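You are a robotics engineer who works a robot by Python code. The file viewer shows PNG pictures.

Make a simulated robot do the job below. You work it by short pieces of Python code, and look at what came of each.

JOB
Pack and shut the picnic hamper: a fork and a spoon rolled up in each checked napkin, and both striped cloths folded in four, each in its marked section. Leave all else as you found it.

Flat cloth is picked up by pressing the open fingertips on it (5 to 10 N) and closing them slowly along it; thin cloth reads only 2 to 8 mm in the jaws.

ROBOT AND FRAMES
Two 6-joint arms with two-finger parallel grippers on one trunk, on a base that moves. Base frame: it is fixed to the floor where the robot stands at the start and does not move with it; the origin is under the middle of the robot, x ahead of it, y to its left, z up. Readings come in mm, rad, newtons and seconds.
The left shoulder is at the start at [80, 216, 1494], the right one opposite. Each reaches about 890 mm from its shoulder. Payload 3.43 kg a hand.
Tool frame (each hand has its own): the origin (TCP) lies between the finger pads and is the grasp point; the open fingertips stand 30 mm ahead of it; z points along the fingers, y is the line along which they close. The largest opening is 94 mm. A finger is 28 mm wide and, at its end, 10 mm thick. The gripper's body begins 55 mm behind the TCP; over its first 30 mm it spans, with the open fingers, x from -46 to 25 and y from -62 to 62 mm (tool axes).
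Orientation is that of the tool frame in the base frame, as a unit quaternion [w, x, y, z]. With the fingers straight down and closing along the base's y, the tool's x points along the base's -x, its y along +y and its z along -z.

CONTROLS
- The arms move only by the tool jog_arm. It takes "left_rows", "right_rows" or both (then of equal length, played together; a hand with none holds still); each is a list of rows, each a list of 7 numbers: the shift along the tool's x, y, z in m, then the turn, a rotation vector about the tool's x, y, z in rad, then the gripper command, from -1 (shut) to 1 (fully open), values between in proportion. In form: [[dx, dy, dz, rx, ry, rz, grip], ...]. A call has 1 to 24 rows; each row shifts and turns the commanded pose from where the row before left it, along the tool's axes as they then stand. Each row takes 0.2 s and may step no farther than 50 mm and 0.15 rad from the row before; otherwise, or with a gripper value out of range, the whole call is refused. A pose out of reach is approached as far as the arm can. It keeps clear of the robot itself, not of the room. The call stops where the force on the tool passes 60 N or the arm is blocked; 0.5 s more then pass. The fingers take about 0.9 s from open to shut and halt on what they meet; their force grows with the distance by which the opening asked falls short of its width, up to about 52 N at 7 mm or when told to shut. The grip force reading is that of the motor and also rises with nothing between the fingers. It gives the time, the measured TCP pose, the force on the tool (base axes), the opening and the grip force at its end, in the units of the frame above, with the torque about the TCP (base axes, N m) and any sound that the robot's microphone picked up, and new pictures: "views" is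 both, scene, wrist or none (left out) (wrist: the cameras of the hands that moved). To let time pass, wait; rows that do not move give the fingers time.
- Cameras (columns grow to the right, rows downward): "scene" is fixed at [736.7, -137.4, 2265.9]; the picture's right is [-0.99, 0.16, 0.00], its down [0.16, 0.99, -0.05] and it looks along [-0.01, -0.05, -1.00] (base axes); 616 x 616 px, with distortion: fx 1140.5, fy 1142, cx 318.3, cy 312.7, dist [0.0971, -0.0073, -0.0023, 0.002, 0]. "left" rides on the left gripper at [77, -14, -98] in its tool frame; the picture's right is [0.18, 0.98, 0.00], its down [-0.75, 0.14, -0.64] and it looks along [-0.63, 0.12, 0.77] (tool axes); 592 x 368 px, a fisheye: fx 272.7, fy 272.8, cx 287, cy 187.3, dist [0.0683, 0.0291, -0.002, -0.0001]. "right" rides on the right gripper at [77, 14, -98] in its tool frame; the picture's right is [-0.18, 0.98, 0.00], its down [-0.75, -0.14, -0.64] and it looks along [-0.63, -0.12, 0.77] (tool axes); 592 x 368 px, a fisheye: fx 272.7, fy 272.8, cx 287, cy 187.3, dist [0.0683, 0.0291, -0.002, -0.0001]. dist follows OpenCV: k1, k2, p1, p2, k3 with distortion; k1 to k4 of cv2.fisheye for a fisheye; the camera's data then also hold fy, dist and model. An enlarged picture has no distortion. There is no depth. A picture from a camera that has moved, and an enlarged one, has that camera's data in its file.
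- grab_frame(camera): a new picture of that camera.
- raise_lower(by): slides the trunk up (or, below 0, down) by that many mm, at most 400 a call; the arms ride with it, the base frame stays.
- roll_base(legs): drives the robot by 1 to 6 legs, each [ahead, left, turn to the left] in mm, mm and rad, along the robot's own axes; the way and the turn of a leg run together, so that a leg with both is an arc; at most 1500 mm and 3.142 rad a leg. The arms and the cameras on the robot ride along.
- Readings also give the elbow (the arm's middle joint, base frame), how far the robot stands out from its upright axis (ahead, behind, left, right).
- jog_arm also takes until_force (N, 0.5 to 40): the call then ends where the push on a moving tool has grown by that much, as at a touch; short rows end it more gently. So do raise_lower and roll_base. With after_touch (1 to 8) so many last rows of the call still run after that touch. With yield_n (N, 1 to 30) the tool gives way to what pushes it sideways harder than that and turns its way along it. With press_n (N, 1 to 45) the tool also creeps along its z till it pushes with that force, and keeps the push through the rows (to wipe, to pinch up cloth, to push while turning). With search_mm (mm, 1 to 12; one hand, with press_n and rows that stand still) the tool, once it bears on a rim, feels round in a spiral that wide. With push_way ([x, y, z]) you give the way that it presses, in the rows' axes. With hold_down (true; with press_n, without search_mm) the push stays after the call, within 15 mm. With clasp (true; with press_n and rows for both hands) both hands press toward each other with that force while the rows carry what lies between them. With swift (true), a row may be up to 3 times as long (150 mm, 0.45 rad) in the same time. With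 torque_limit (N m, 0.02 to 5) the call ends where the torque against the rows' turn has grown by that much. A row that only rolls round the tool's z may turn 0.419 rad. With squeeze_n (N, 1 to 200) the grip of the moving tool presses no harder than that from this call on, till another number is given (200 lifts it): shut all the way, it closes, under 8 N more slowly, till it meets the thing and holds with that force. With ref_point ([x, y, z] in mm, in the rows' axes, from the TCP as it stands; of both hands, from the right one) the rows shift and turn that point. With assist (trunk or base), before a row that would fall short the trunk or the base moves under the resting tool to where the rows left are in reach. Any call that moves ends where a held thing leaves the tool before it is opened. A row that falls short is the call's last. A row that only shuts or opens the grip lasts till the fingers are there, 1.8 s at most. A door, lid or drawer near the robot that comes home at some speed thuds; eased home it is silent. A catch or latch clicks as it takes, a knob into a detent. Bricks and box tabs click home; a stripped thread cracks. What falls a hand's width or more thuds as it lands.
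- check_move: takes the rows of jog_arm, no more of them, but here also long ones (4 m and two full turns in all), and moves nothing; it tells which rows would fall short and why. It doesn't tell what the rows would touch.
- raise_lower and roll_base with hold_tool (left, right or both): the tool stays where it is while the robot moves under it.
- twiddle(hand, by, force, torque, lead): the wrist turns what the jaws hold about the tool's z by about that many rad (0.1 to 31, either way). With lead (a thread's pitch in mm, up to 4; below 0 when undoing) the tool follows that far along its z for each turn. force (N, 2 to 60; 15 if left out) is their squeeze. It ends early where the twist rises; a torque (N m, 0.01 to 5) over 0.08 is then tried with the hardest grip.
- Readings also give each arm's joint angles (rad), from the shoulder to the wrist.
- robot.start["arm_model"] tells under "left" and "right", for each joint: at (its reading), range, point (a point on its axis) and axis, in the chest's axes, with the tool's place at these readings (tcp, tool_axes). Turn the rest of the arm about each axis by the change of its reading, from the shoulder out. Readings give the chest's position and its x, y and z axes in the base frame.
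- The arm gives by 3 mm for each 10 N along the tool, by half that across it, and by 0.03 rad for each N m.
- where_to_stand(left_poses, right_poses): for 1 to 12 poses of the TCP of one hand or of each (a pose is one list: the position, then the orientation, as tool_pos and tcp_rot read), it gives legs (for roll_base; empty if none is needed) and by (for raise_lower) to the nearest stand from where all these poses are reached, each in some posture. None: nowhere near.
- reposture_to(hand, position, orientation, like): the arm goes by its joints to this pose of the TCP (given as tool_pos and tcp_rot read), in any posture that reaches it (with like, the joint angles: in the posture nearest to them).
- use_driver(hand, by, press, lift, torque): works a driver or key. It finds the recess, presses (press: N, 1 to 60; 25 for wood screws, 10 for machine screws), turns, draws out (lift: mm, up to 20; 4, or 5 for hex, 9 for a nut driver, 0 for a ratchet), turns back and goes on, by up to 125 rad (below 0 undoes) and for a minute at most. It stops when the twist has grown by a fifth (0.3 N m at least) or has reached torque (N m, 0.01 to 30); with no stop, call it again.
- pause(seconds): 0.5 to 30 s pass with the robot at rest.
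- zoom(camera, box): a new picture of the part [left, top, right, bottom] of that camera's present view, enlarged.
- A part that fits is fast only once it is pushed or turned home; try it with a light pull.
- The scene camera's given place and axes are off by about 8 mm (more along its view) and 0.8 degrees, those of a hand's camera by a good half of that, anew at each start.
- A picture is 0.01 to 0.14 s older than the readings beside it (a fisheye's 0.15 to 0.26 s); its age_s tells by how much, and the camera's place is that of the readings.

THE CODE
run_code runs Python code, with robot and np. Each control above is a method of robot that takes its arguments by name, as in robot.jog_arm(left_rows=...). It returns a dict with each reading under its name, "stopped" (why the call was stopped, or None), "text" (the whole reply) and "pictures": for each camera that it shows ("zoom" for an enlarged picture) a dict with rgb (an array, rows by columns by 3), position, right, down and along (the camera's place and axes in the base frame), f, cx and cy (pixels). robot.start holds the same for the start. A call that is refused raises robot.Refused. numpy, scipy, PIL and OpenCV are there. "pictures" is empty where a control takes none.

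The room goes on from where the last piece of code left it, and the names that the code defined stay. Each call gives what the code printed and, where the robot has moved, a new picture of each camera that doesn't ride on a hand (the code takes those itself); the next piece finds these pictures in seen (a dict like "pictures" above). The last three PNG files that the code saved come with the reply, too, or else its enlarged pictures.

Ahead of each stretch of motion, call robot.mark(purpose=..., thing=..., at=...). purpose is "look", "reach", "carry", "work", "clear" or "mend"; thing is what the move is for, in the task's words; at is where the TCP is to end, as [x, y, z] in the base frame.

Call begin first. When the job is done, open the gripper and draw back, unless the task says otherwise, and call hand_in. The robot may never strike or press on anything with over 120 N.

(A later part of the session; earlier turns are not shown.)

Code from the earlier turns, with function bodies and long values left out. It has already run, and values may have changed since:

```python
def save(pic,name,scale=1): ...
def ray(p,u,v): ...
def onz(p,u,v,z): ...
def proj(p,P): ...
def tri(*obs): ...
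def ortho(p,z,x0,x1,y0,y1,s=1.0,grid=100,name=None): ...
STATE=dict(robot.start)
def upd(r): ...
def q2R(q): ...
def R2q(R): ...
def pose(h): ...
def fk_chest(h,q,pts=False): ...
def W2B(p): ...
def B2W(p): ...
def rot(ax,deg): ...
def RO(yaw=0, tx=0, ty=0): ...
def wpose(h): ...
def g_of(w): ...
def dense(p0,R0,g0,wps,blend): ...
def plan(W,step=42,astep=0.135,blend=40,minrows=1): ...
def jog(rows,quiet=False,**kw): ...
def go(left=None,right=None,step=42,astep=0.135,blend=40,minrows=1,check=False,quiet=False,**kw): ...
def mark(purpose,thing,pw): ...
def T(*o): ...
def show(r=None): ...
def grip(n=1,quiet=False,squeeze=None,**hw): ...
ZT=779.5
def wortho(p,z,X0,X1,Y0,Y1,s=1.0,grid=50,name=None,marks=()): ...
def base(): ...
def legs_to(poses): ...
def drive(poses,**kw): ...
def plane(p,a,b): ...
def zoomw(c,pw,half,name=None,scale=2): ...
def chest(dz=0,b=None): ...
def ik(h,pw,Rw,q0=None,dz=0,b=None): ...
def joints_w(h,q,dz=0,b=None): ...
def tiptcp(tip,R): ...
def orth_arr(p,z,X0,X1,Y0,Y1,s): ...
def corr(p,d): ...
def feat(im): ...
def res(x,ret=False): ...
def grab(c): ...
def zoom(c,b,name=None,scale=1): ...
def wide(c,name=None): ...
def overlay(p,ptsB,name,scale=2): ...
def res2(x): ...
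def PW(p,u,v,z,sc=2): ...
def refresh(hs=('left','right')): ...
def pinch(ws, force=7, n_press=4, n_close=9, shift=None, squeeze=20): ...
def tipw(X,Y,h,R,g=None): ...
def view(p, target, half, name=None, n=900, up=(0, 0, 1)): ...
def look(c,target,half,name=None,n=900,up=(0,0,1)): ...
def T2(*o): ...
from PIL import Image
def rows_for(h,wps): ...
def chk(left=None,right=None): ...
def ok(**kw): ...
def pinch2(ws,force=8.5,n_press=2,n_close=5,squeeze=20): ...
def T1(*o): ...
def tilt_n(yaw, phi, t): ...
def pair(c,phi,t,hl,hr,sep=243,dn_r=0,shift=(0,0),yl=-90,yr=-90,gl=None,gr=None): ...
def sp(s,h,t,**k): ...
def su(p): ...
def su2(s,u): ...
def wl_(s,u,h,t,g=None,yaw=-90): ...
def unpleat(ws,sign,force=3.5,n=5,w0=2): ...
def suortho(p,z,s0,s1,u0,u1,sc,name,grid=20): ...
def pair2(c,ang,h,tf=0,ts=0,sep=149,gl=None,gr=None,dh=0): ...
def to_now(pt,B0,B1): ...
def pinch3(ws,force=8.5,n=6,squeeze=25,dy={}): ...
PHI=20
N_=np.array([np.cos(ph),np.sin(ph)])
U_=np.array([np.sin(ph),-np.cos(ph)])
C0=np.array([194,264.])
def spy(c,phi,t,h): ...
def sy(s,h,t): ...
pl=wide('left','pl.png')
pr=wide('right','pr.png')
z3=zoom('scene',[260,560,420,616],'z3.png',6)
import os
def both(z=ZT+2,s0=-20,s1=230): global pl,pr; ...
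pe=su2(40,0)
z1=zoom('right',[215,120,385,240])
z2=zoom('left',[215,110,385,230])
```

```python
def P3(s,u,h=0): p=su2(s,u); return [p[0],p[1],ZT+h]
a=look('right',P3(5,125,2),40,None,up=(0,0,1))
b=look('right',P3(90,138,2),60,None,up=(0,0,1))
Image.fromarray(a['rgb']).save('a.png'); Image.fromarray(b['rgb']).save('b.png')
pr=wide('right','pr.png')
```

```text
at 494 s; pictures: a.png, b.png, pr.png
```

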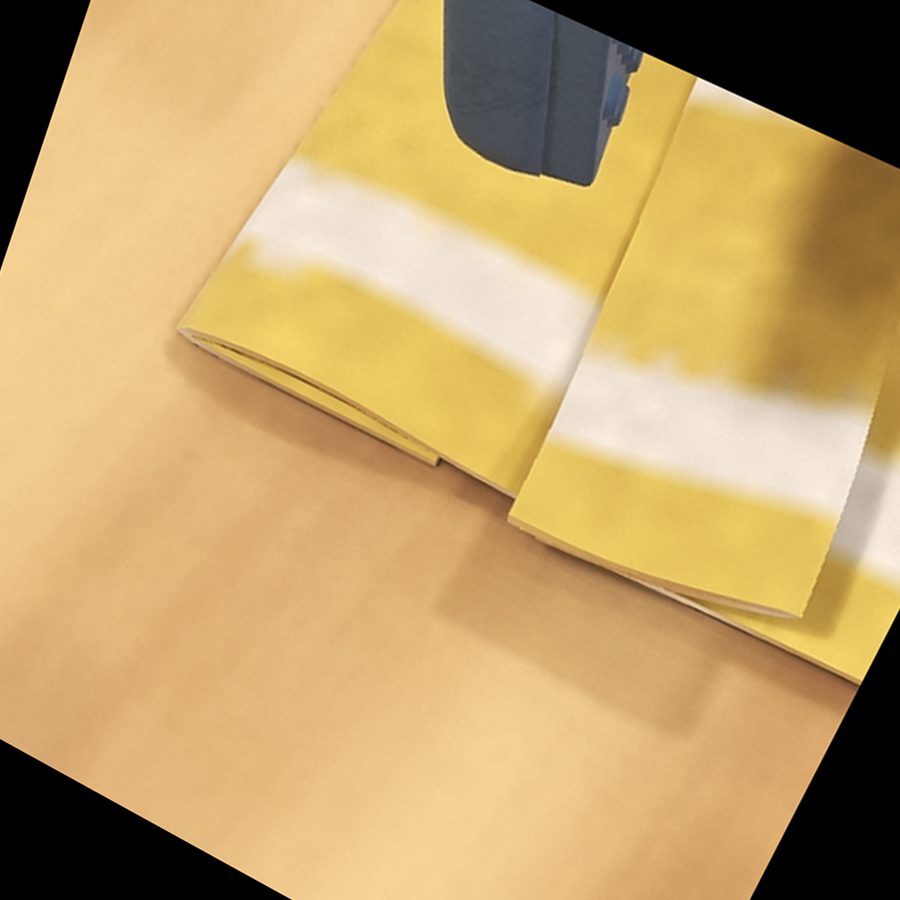

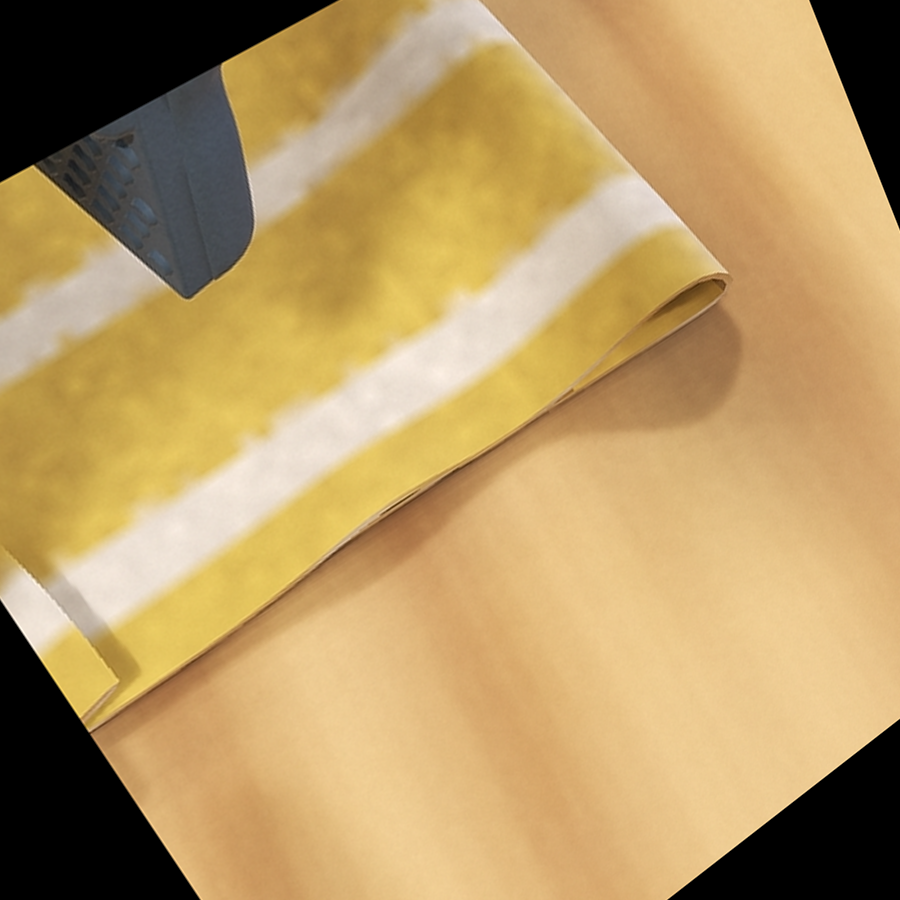

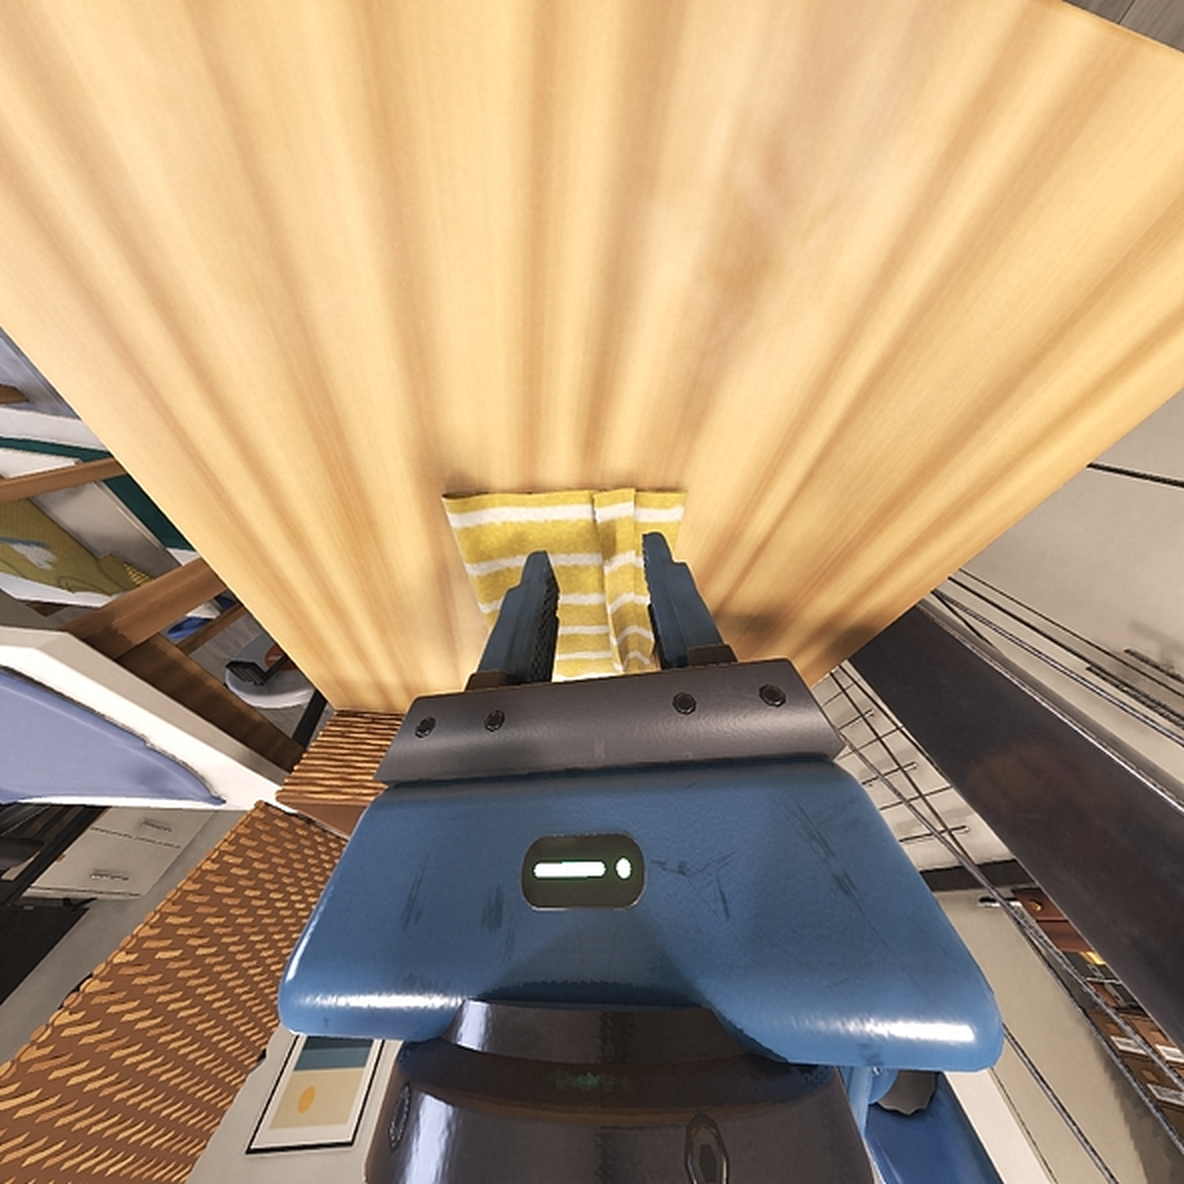

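```python
def setframe(crease_mid,phi):
    global PHI,C0,N_,U_
    PHI=phi; a=np.radians(phi); N_=np.array([np.cos(a),np.sin(a)]); U_=np.array([np.sin(a),-np.cos(a)]); C0=np.array(crease_mid,float)-185*N_
cm=su2(158,12.5); print(cm)
setframe(cm,10.3)
Lw=[wl_(155,-84,45,0,g_of(44))]; Rw=[wl_(155,84,45,0,g_of(44),yaw=90)]
if ok(left=Lw,right=Rw) and ok(left=[wl_(155,-84,0,0,g_of(44))],right=[wl_(155,84,0,0,g_of(44),yaw=90)]):
    mark('mend','yellow striped cloth',P3(155,0,75))
    go(left=Lw,right=Rw,step=30)
    upd(robot.pause(seconds=0.5))
    pl=wide('left'); pr=wide('right')
    suortho(pl,ZT+5,-20,230,-170,0,3.5,'sl.png'); suortho(pr,ZT+5,-20,230,0,170,3.5,'sr.png')
    a=Image.open('sl.png'); b=Image.open('sr.png'); I=Image.new('RGB',(a.width+b.width,a.height)); I.paste(a,(0,0)); I.paste(b,(a.width,0)); I.save('both.png')
    os.remove('sl.png'); os.remove('sr.png')
```

```text
[346.74668588 306.29302489]
3 every row is in reach
4 every row is in reach
t=495.7 | l W[302.  383.7 855.1] z[-0. -0. -1.] w=43.8 gf=0.0 F=[1.2 0.2 0.1] | r W[332.6 218.9 854.2] z[ 0.  0. -1.] w=45.1 gf=0.1 F=[-1.3  2.4 -0.9]
at 496 s; pictures: scene, both.png
```

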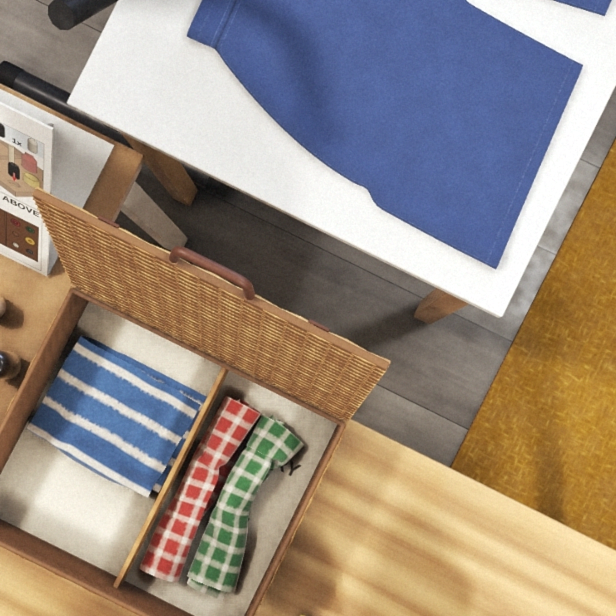

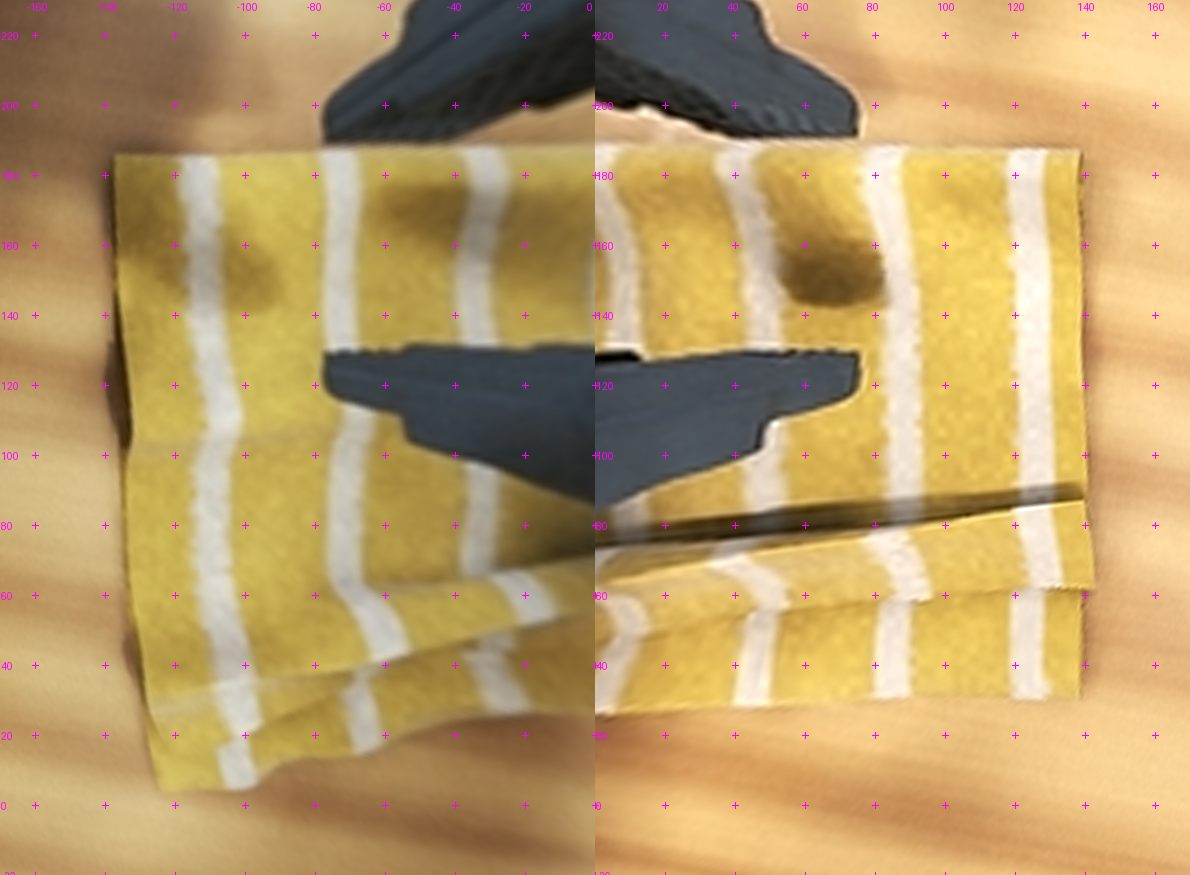

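```python
mark('mend','yellow striped cloth',P3(154,0,33))
go(left=[wl_(154,-84,4.5,0,g_of(44))],right=[wl_(154,84,4.5,0,g_of(44),yaw=90)],step=18)
r=pinch({'left':44,'right':44},force=9,n_press=3,n_close=6)
upd(robot.pause(seconds=0.5))
a=look('left',P3(154,-105,8),55,None); b=look('right',P3(154,105,8),55,None)
Image.fromarray(np.hstack([a['rgb'],b['rgb']])).resize((1400,700)).save('zz.png')
```

```text
t=497.7 | l W[300.6 383.6 814.3] z[ 0.  0. -1.] w=43.8 gf=0.2 F=[-0.9  0.8 -0.2] | r W[331.5 217.8 814.4] z[-0.  0. -1.] w=45.1 gf=0.0 F=[-1.9  1.8  0.3] 
t=502.7 | l W[300.4 382.8 811.9] z[ 0.01  0.   -1.  ] w=2.1 gf=29.4 F=[-1.1 -1.9  8.3] | r W[330.3 218.3 811.6] z[ 0.01 -0.   -1.  ] w=2.4 gf=22.9 F=[-2.3  2.2  8.9] 
   {'left_mean force': [0.47, 0.09, 8.23], 'right_mean force': [3.11, 0.54, 8.33]}
at 503 s; pictures: scene, zz.png
```

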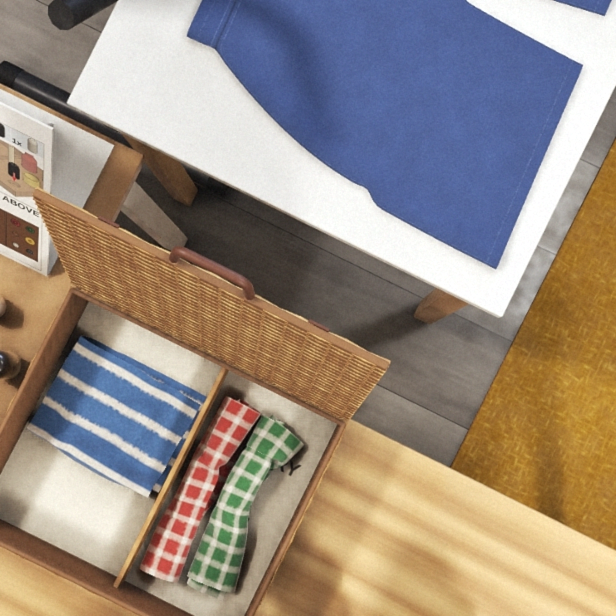

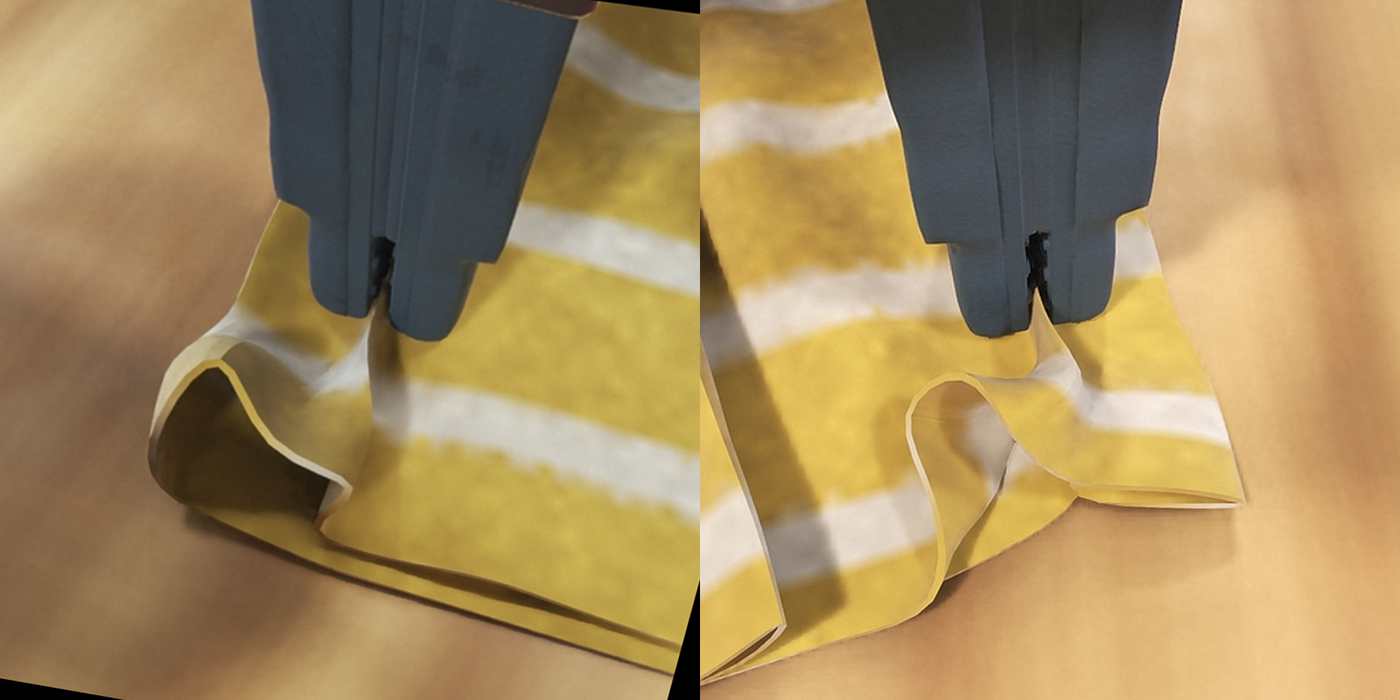

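```python
setframe((335,305),20)
print(su(wpose('left')[0]),su(wpose('right')[0]))
HS=83.5
def pr_(s,h,t,g=None,du=0): return wl_(s,-HS+du,h,t,g), wl_(s,HS+du,h,t,g,yaw=90)
path=[(130,80,3),(75,165,8),(10,208,12)]
Lw=[pr_(*p)[0] for p in path]; Rw=[pr_(*p)[1] for p in path]
ok(left=Lw,right=Rw,step=30)
print(STATE.keys())
```

```text
[179.  -84.9] [151.   79.9]
10 left hand would fall short: row 7, 8, 9, 10 (row 7: joint 5 at its end (1 is at the shoulder); short by 4.0 mm and 0.0 rad; the last pose is in reach with the trunk moved by 100.0 mm; with assist the robot looks for a place from which the rows are in reach)
right hand would fall short: row 8, 9, 10 (row 8: joint 5 at its end (1 is at the shoulder); short by 18.0 mm and 0.017 rad; the last pose is in reach with the trunk moved by 50.0 mm; with assist the robot looks for a place from which the rows are in reach)
dict_keys(['stopped', 'text', 't', 'left_tool_pos', 'left_tcp_rot', 'left_wrist_force', 'left_torque', 'left_gripper_width', 'left_grasp_force', 'left_joint angles', 'left_elbow', 'right_tool_pos', 'right_tcp_rot', 'right_wrist_force', 'right_torque', 'right_gripper_width', 'right_grasp_force', 'right_joint angles', 'right_elbow', 'trunk travel left (down, up)', 'robot x, y, heading', 'stands out', 'chest position', 'chest axes', 'pictures', 'arm_model', "left joints allow a turn about the tool's z of", 'stopped in row 9 (left hand)', 'left_mean force', 'right_mean force', 'cut short', "right joints allow a turn about the tool's z of", 'right hand out of reach, approached as far as the arm can', 'left hand out of reach, approached as far as the arm can', 'stopped in row 7 (left hand)'])
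at 503 s; pictures: scene
```

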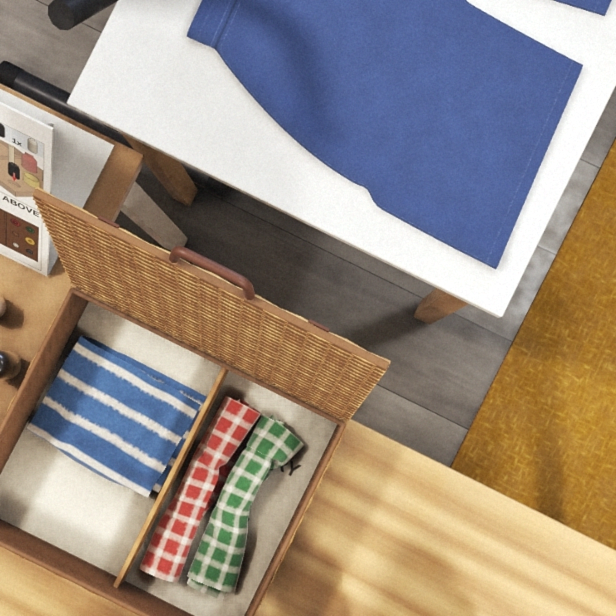

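```python
for path in ([(130,80,8),(75,165,18),(10,208,25)],[(130,80,10),(75,165,22),(10,208,30)]):
    Lw=[pr_(*p)[0] for p in path]; Rw=[pr_(*p)[1] for p in path]
    ok(left=Lw,right=Rw,step=30)
```

```text
10 left hand would fall short: row 9, 10 (row 9: joint 5 at its end (1 is at the shoulder); short by 10.0 mm and 0.017 rad; the last pose is in reach with the trunk moved by 50.0 mm; with assist the robot looks for a place from which the rows are in reach)
10 left hand would fall short: row 10 (row 10: joint 5 at its end (1 is at the shoulder); short by 11.0 mm and 0.017 rad; no clear posture reaches the last pose from here; it does with the base -100.0 mm ahead and 0.0 to the left; it does with the tool turned by [0.07, 0.227, -0.122] rad about the base axes; with assist the robot looks for a place from which the rows are in reach)
at 503 s; pictures: scene
```

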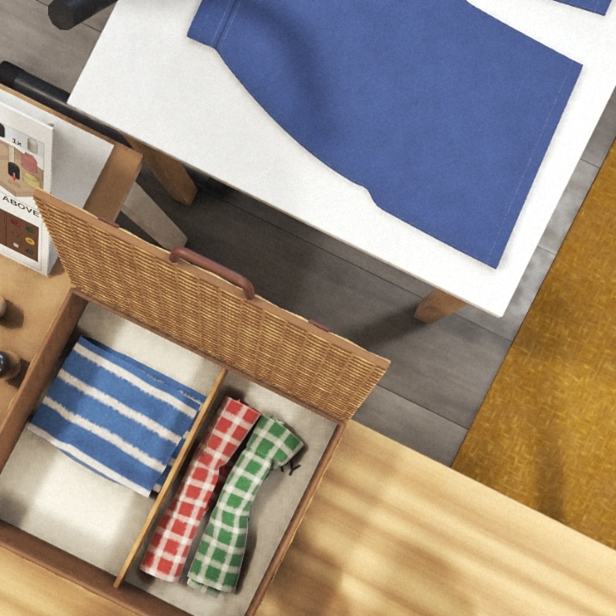

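```python
mark('mend','yellow striped cloth',P3(5,0,236))
r=upd(robot.raise_lower(by=85)); show(r); print(STATE['chest position'])
for tt in (15,20,25):
    path=[(100,160,tt*0.6),(10,208,tt)]
    Lw=[pr_(*p)[0] for p in path]; Rw=[pr_(*p)[1] for p in path]
    if ok(left=Lw,right=Rw,step=30):
        go(left=Lw,right=Rw,step=30); TT=tt; break
upd(robot.pause(seconds=0.7))
pl=wide('left','pl.png'); pr=wide('right','pr.png')
```

```text
t=504.8 | l W[300.9 383.  890.7] z[ 0.  0. -1.] w=2.1 gf=29.4 F=[ 1.2 -1.7 -0.6] | r W[330.6 218.4 890.8] z[ 0. -0. -1.] w=2.4 gf=22.7 F=[-1.   0.5 -0.7] 
[1105.9, 633.3, 1465.4]
8 every row is in reach
t=507.0 | l W[ 134.8  321.4 1016.5] z[ 0.24  0.09 -0.97] w=2.1 gf=29.7 F=[0.8 1.4 0.9] | r W[ 192.9  163.2 1017.3] z[ 0.24  0.09 -0.97] w=2.4 gf=22.6 F=[-2.3  2.2 -0.5]
at 509 s; pictures: scene, pl.png, pr.png
```

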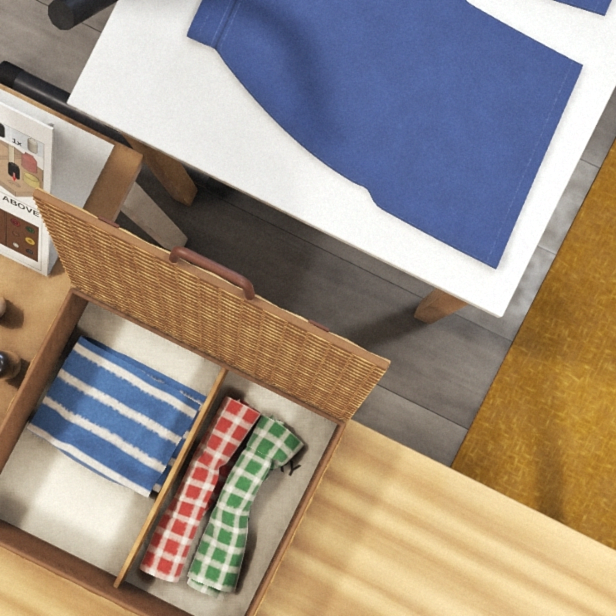

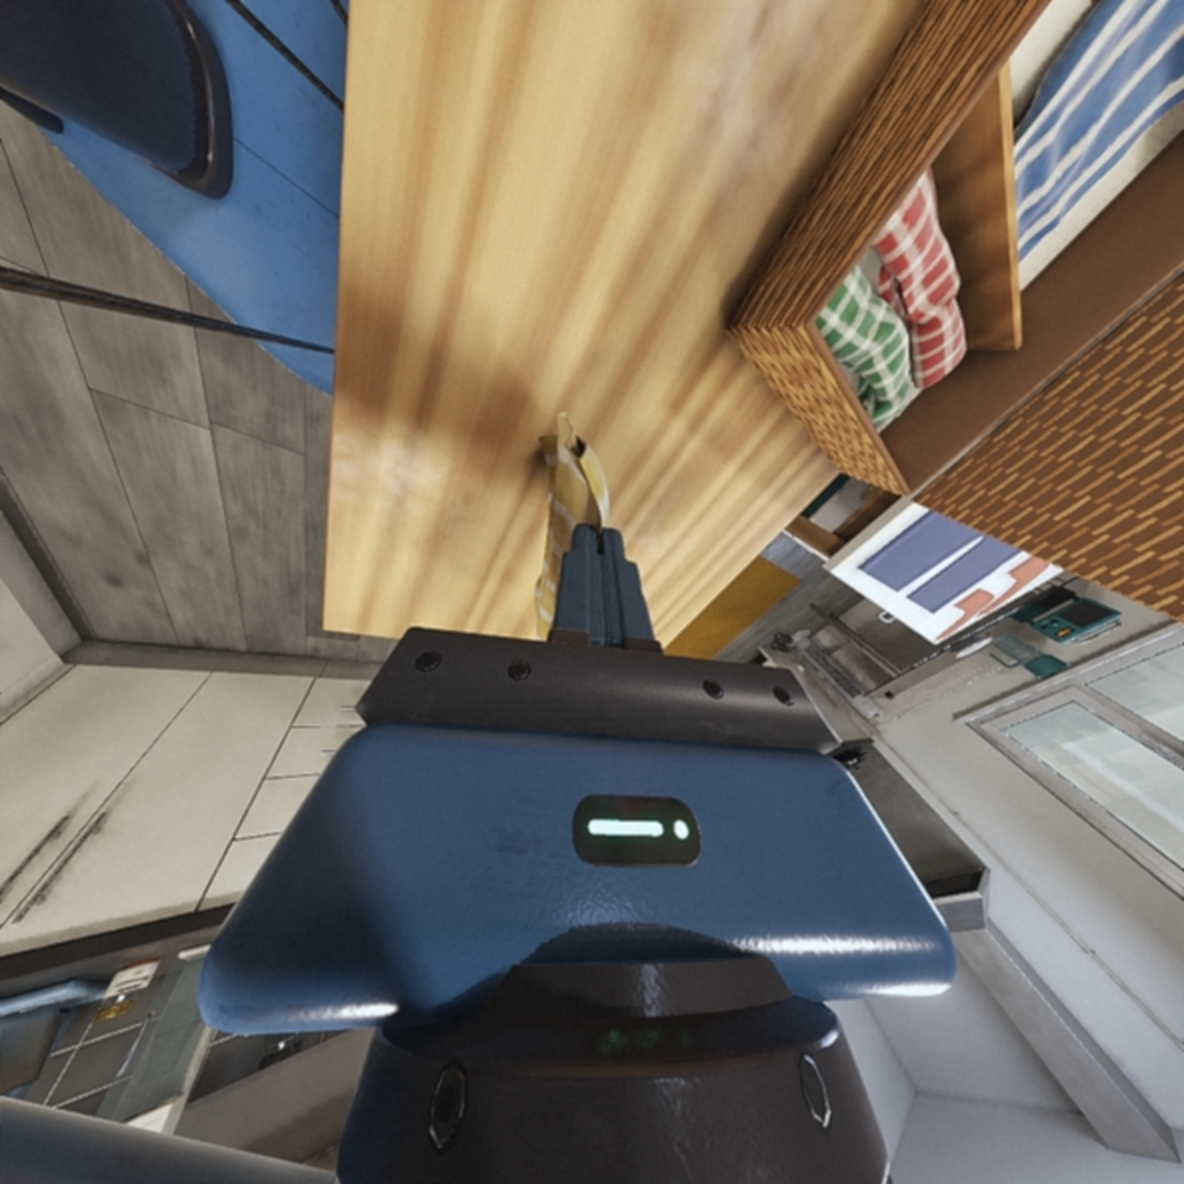

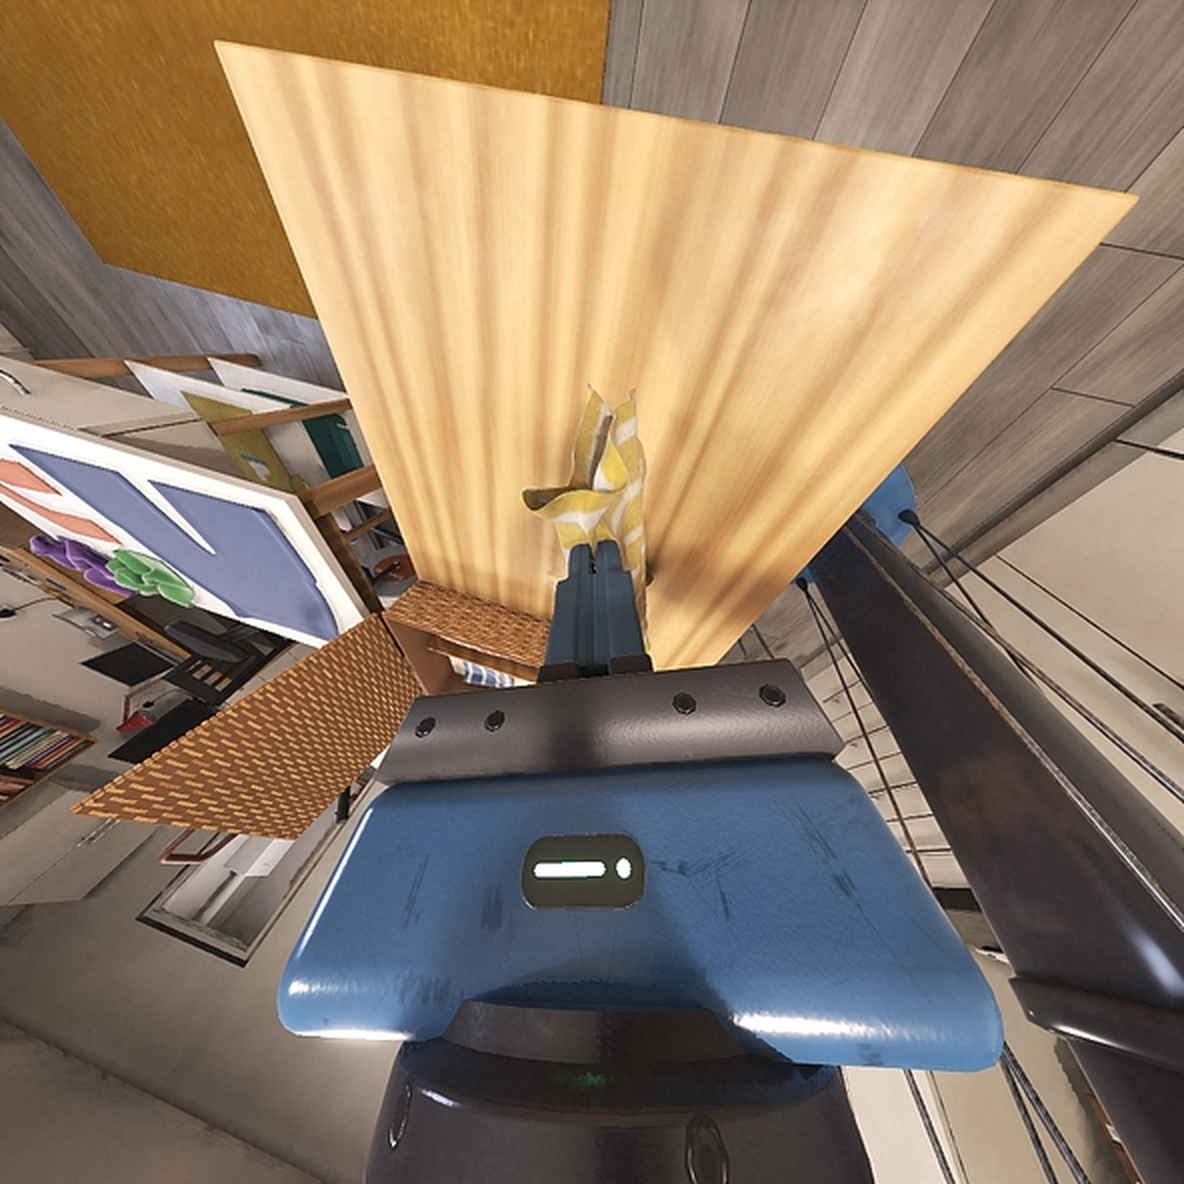

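```python
z1=zoom('right',[255,85,345,175]); z2=zoom('left',[245,85,335,175])
Image.fromarray(np.hstack([z2['rgb'],z1['rgb']])).resize((1500,750),Image.LANCZOS).save('zz.png')
z3=zoom('right',[280,150,345,225]); z4=zoom('left',[245,140,310,215])
Image.fromarray(np.hstack([z4['rgb'],z3['rgb']])).save('zz2.png')
```

```text
at 510 s; pictures: zz.png, zz2.png
```

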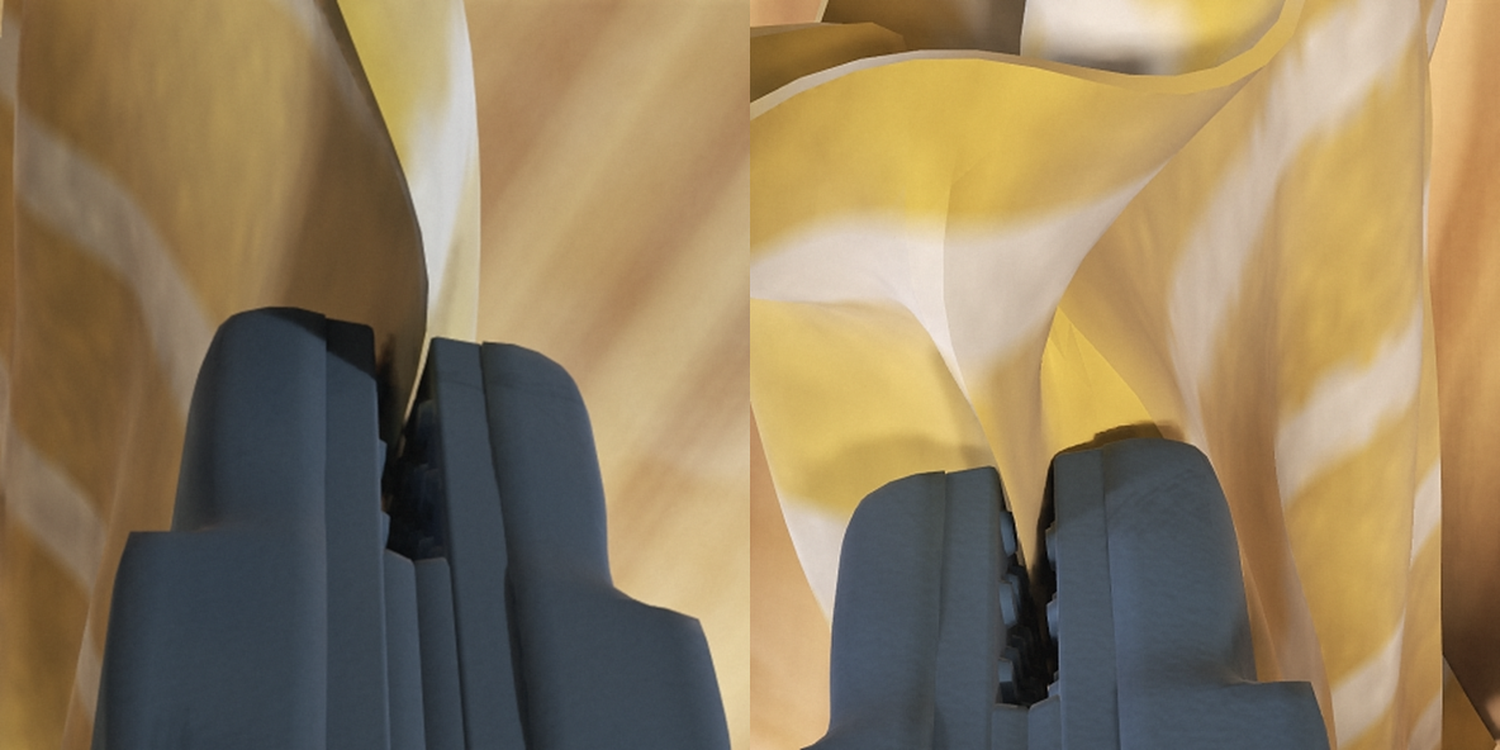

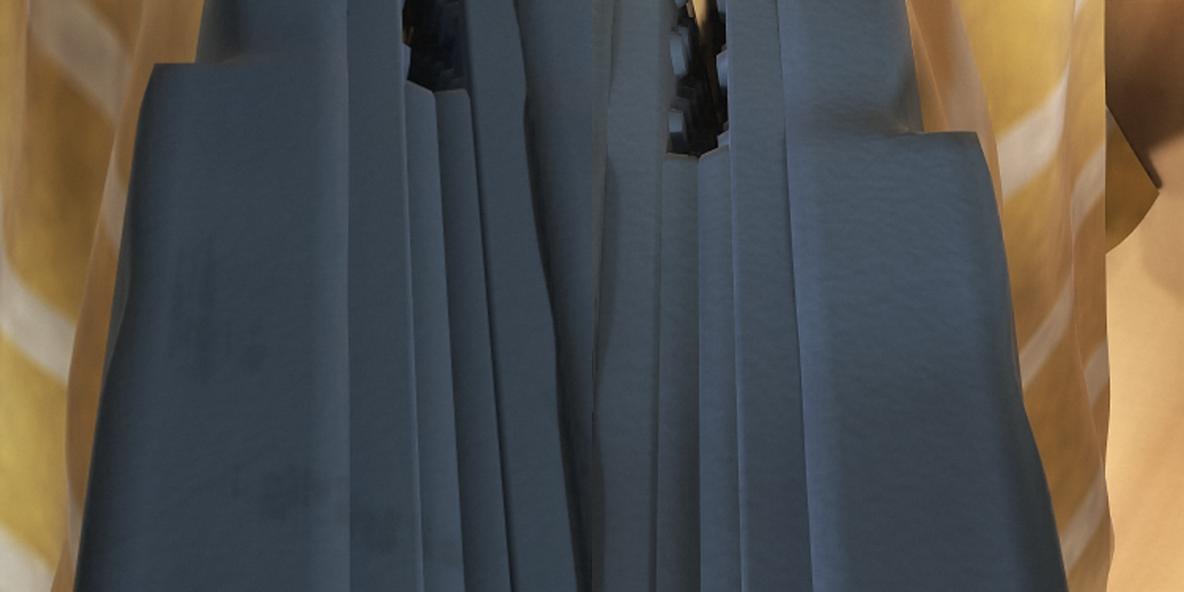

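```python
z1=zoom('right',[255,50,345,150]); z2=zoom('left',[240,65,325,150])
Image.fromarray(np.hstack([z2['rgb'],z1['rgb']])).resize((1500,750),Image.LANCZOS).save('zz.png')
```

```text
at 510 s; pictures: zz.png
```

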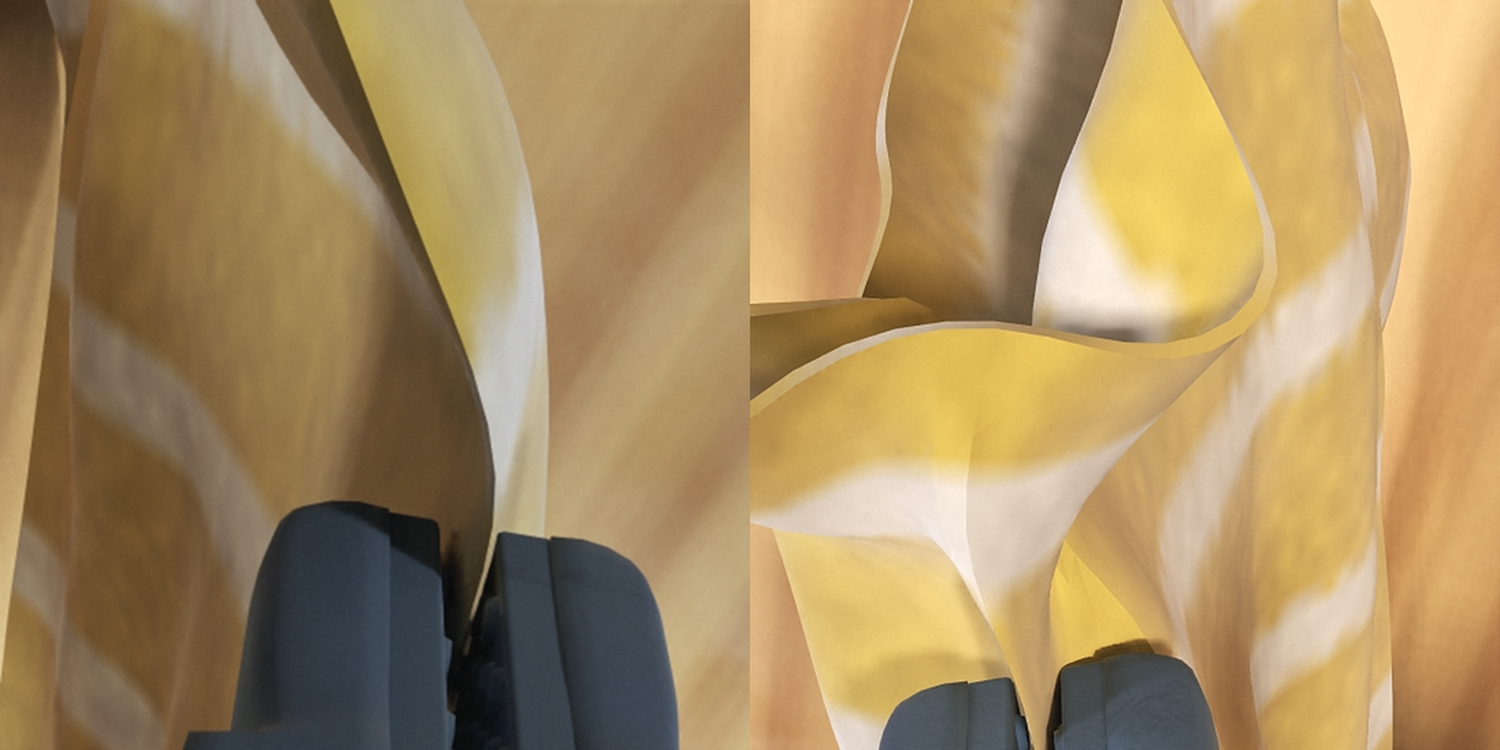

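```python
z1=zoom('right',[245,40,345,140]); z2=zoom('left',[235,45,325,135])
def zz(c,target,half): return zoomw(c,target,half)
z1=zoomw('right',P3(20,135,130),75); z2=zoomw('left',P3(20,-135,110),70)
Image.fromarray(np.hstack([z2['rgb'],z1['rgb']])).resize((1600,800),Image.LANCZOS).save('zz.png')
z3=zoomw('right',P3(10,-135,30),90); z4=zoomw('left',P3(10,135,60),90)
Image.fromarray(np.hstack([z4['rgb'],z3['rgb']])).save('zz2.png')
```

```text
at 510 s; pictures: zz.png, zz2.png
```

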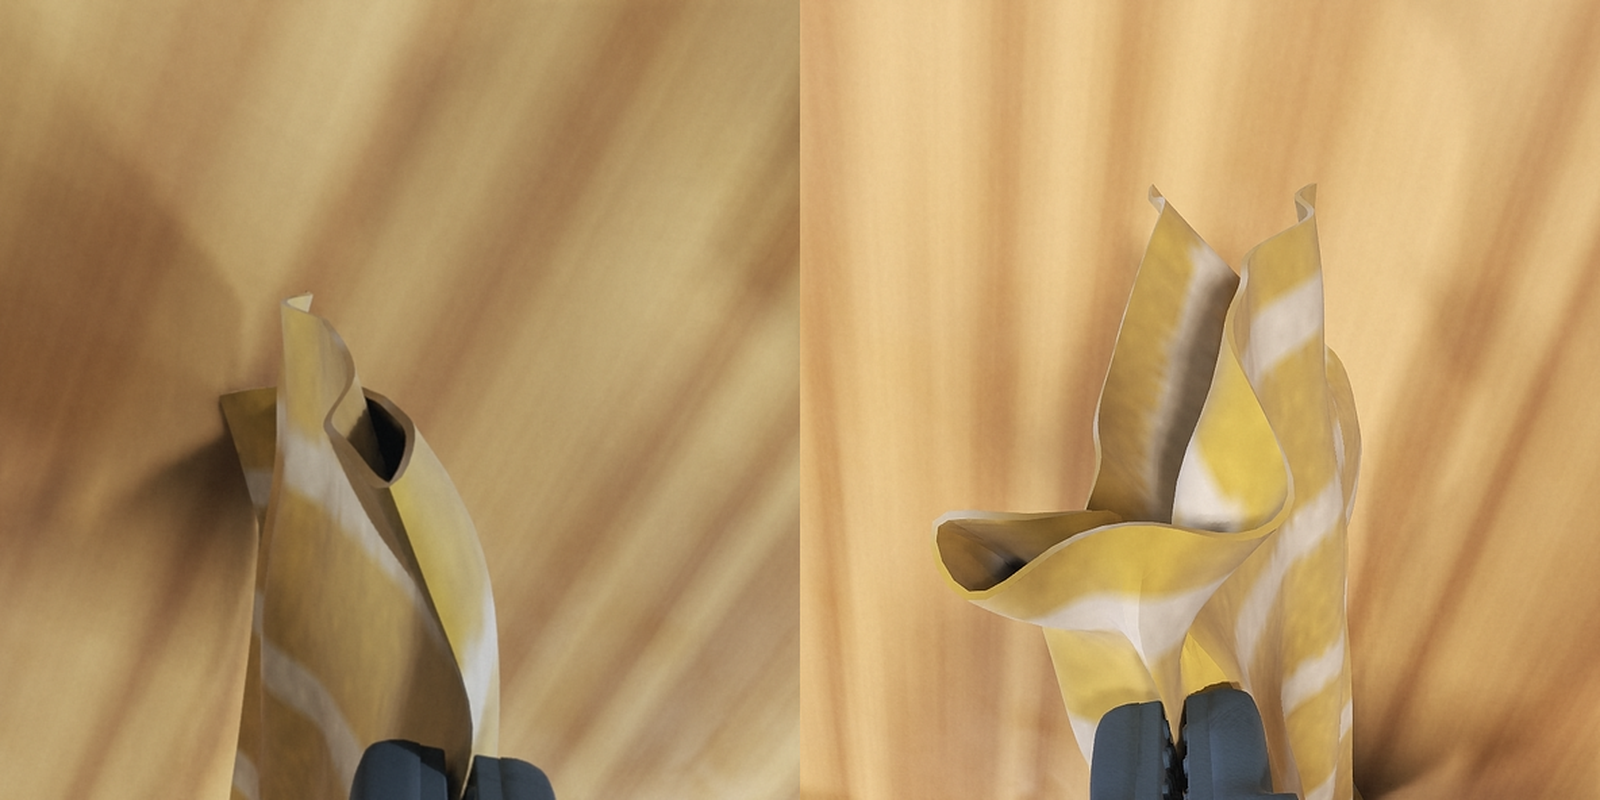

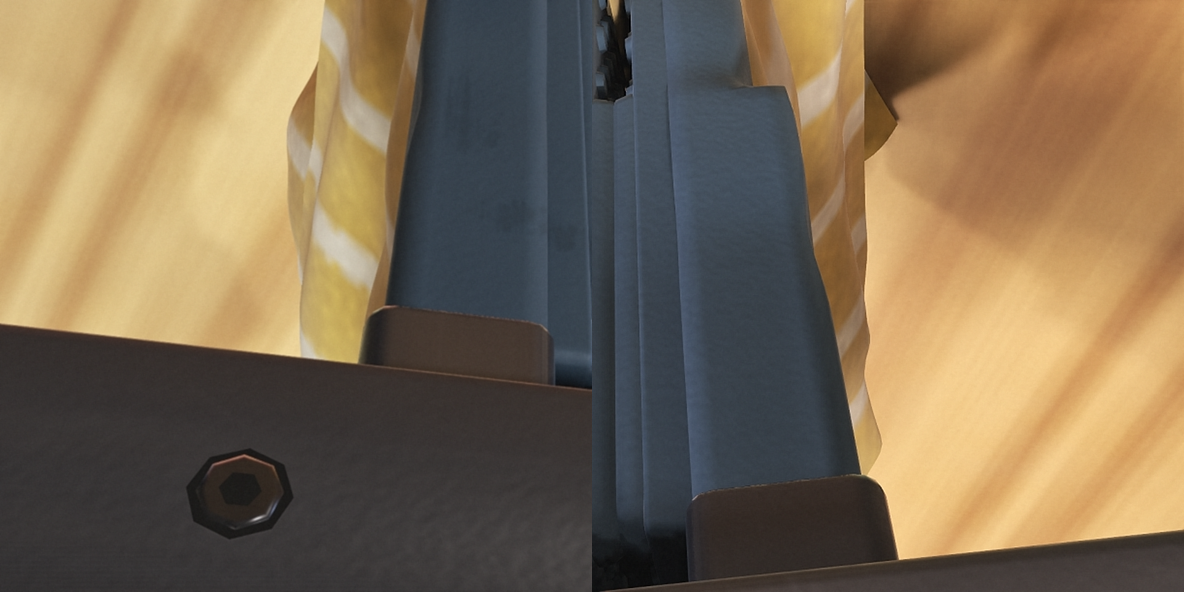

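```python
def rayW(p,u,v):
    d=np.array(p['along'])+np.array(p['right'])*(u-p['cx'])/p['f']+np.array(p['down'])*(v-p['cy'])/p['f']
    o=B2W(np.array(p['position'],float)); e=B2W(np.array(p['position'],float)+d*100)
    return o,(e-o)/np.linalg.norm(e-o)
def tri(*obs):
    A=np.zeros((3,3)); b=np.zeros(3); R=[rayW(*o) for o in obs]
    for o,d in R: M=np.eye(3)-np.outer(d,d); A+=M; b+=M@o
    x=np.linalg.solve(A,b); return x,[round(float(np.linalg.norm(np.cross(x-o,d))),1) for o,d in R]
k=592/800
x,e=tri((z2,222*k,396*k),(z3,897-592,121)); print(su(x),x[2]-ZT,e)
def at_u(p,u,v,uu):
    o,d=rayW(p,u,v); t=(uu-su(o)[1])/(d[:2]@U_); x=o+t*d; return np.round([su(x)[0],su(x)[1],x[2]-ZT],1)
for uu in(130,140,150):
    print('right lower',at_u(z1,(1152-800)*k,186*k,uu),'right top',at_u(z1,(1315-800)*k,185*k,uu),'left top',at_u(z2,312*k,294*k,-uu),'left lower',at_u(z2,222*k,396*k,-uu+20))
x,e=tri((z1,(1315-800)*k,185*k),(z4,288,135)); print(su(x),x[2]-ZT,e)
```

```text
[  4.8 -88.6] 1.9813219473016943 [1.0, 1.0]
right lower [ 134.9  130.  -254.7] right top [  30.   130.  -111.5] left top [   3.3 -130.   115.5] left lower [  -8.2 -110.   101.5]
right lower [  91.   140.  -100.9] right top [ 13.9 140.    4.3] left top [ -11.9 -140.   189.7] left lower [ -14.8 -120.   148. ]
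right lower [ 47.1 150.   52.8] right top [ -2.2 150.  120. ] left top [ -27.2 -150.   263.9] left lower [ -21.4 -130.   194.5]
[ 13.3 138.1] -18.21579550462468 [3.6, 3.6]
at 510 s; pictures: none, as the robot has not moved
```

```python
path=[(42,184,14,None,20),(44,160,12,None,42),(10,138,10,None,58)]
Lw=[pr_(*p)[0] for p in path]; Rw=[pr_(*p)[1] for p in path]
if ok(left=Lw,right=Rw,step=16):
    mark('mend','yellow striped cloth',P3(5,58,168))
    go(left=Lw,right=Rw,step=16)
    upd(robot.pause(seconds=0.7))
    z1=zoomw('right',P3(20,190,50),85); z2=zoomw('left',P3(20,-80,50),85)
    Image.fromarray(np.hstack([z2['rgb'],z1['rgb']])).resize((1600,800),Image.LANCZOS).save('zz.png')
    pl=wide('left','pl.png'); pr=wide('right','pr.png')
```

```text
8 every row is in reach
t=511.9 | l W[157.1 267.3 946.4] z[ 0.17  0.06 -0.98] w=2.1 gf=29.2 F=[1.3 0.3 1.1] | r W[214.1 109.6 946.3] z[ 0.16  0.06 -0.98] w=2.4 gf=23.0 F=[ 0.2  3.2 -0.9]
at 513 s; pictures: scene, zz.png, pl.png, pr.png
```

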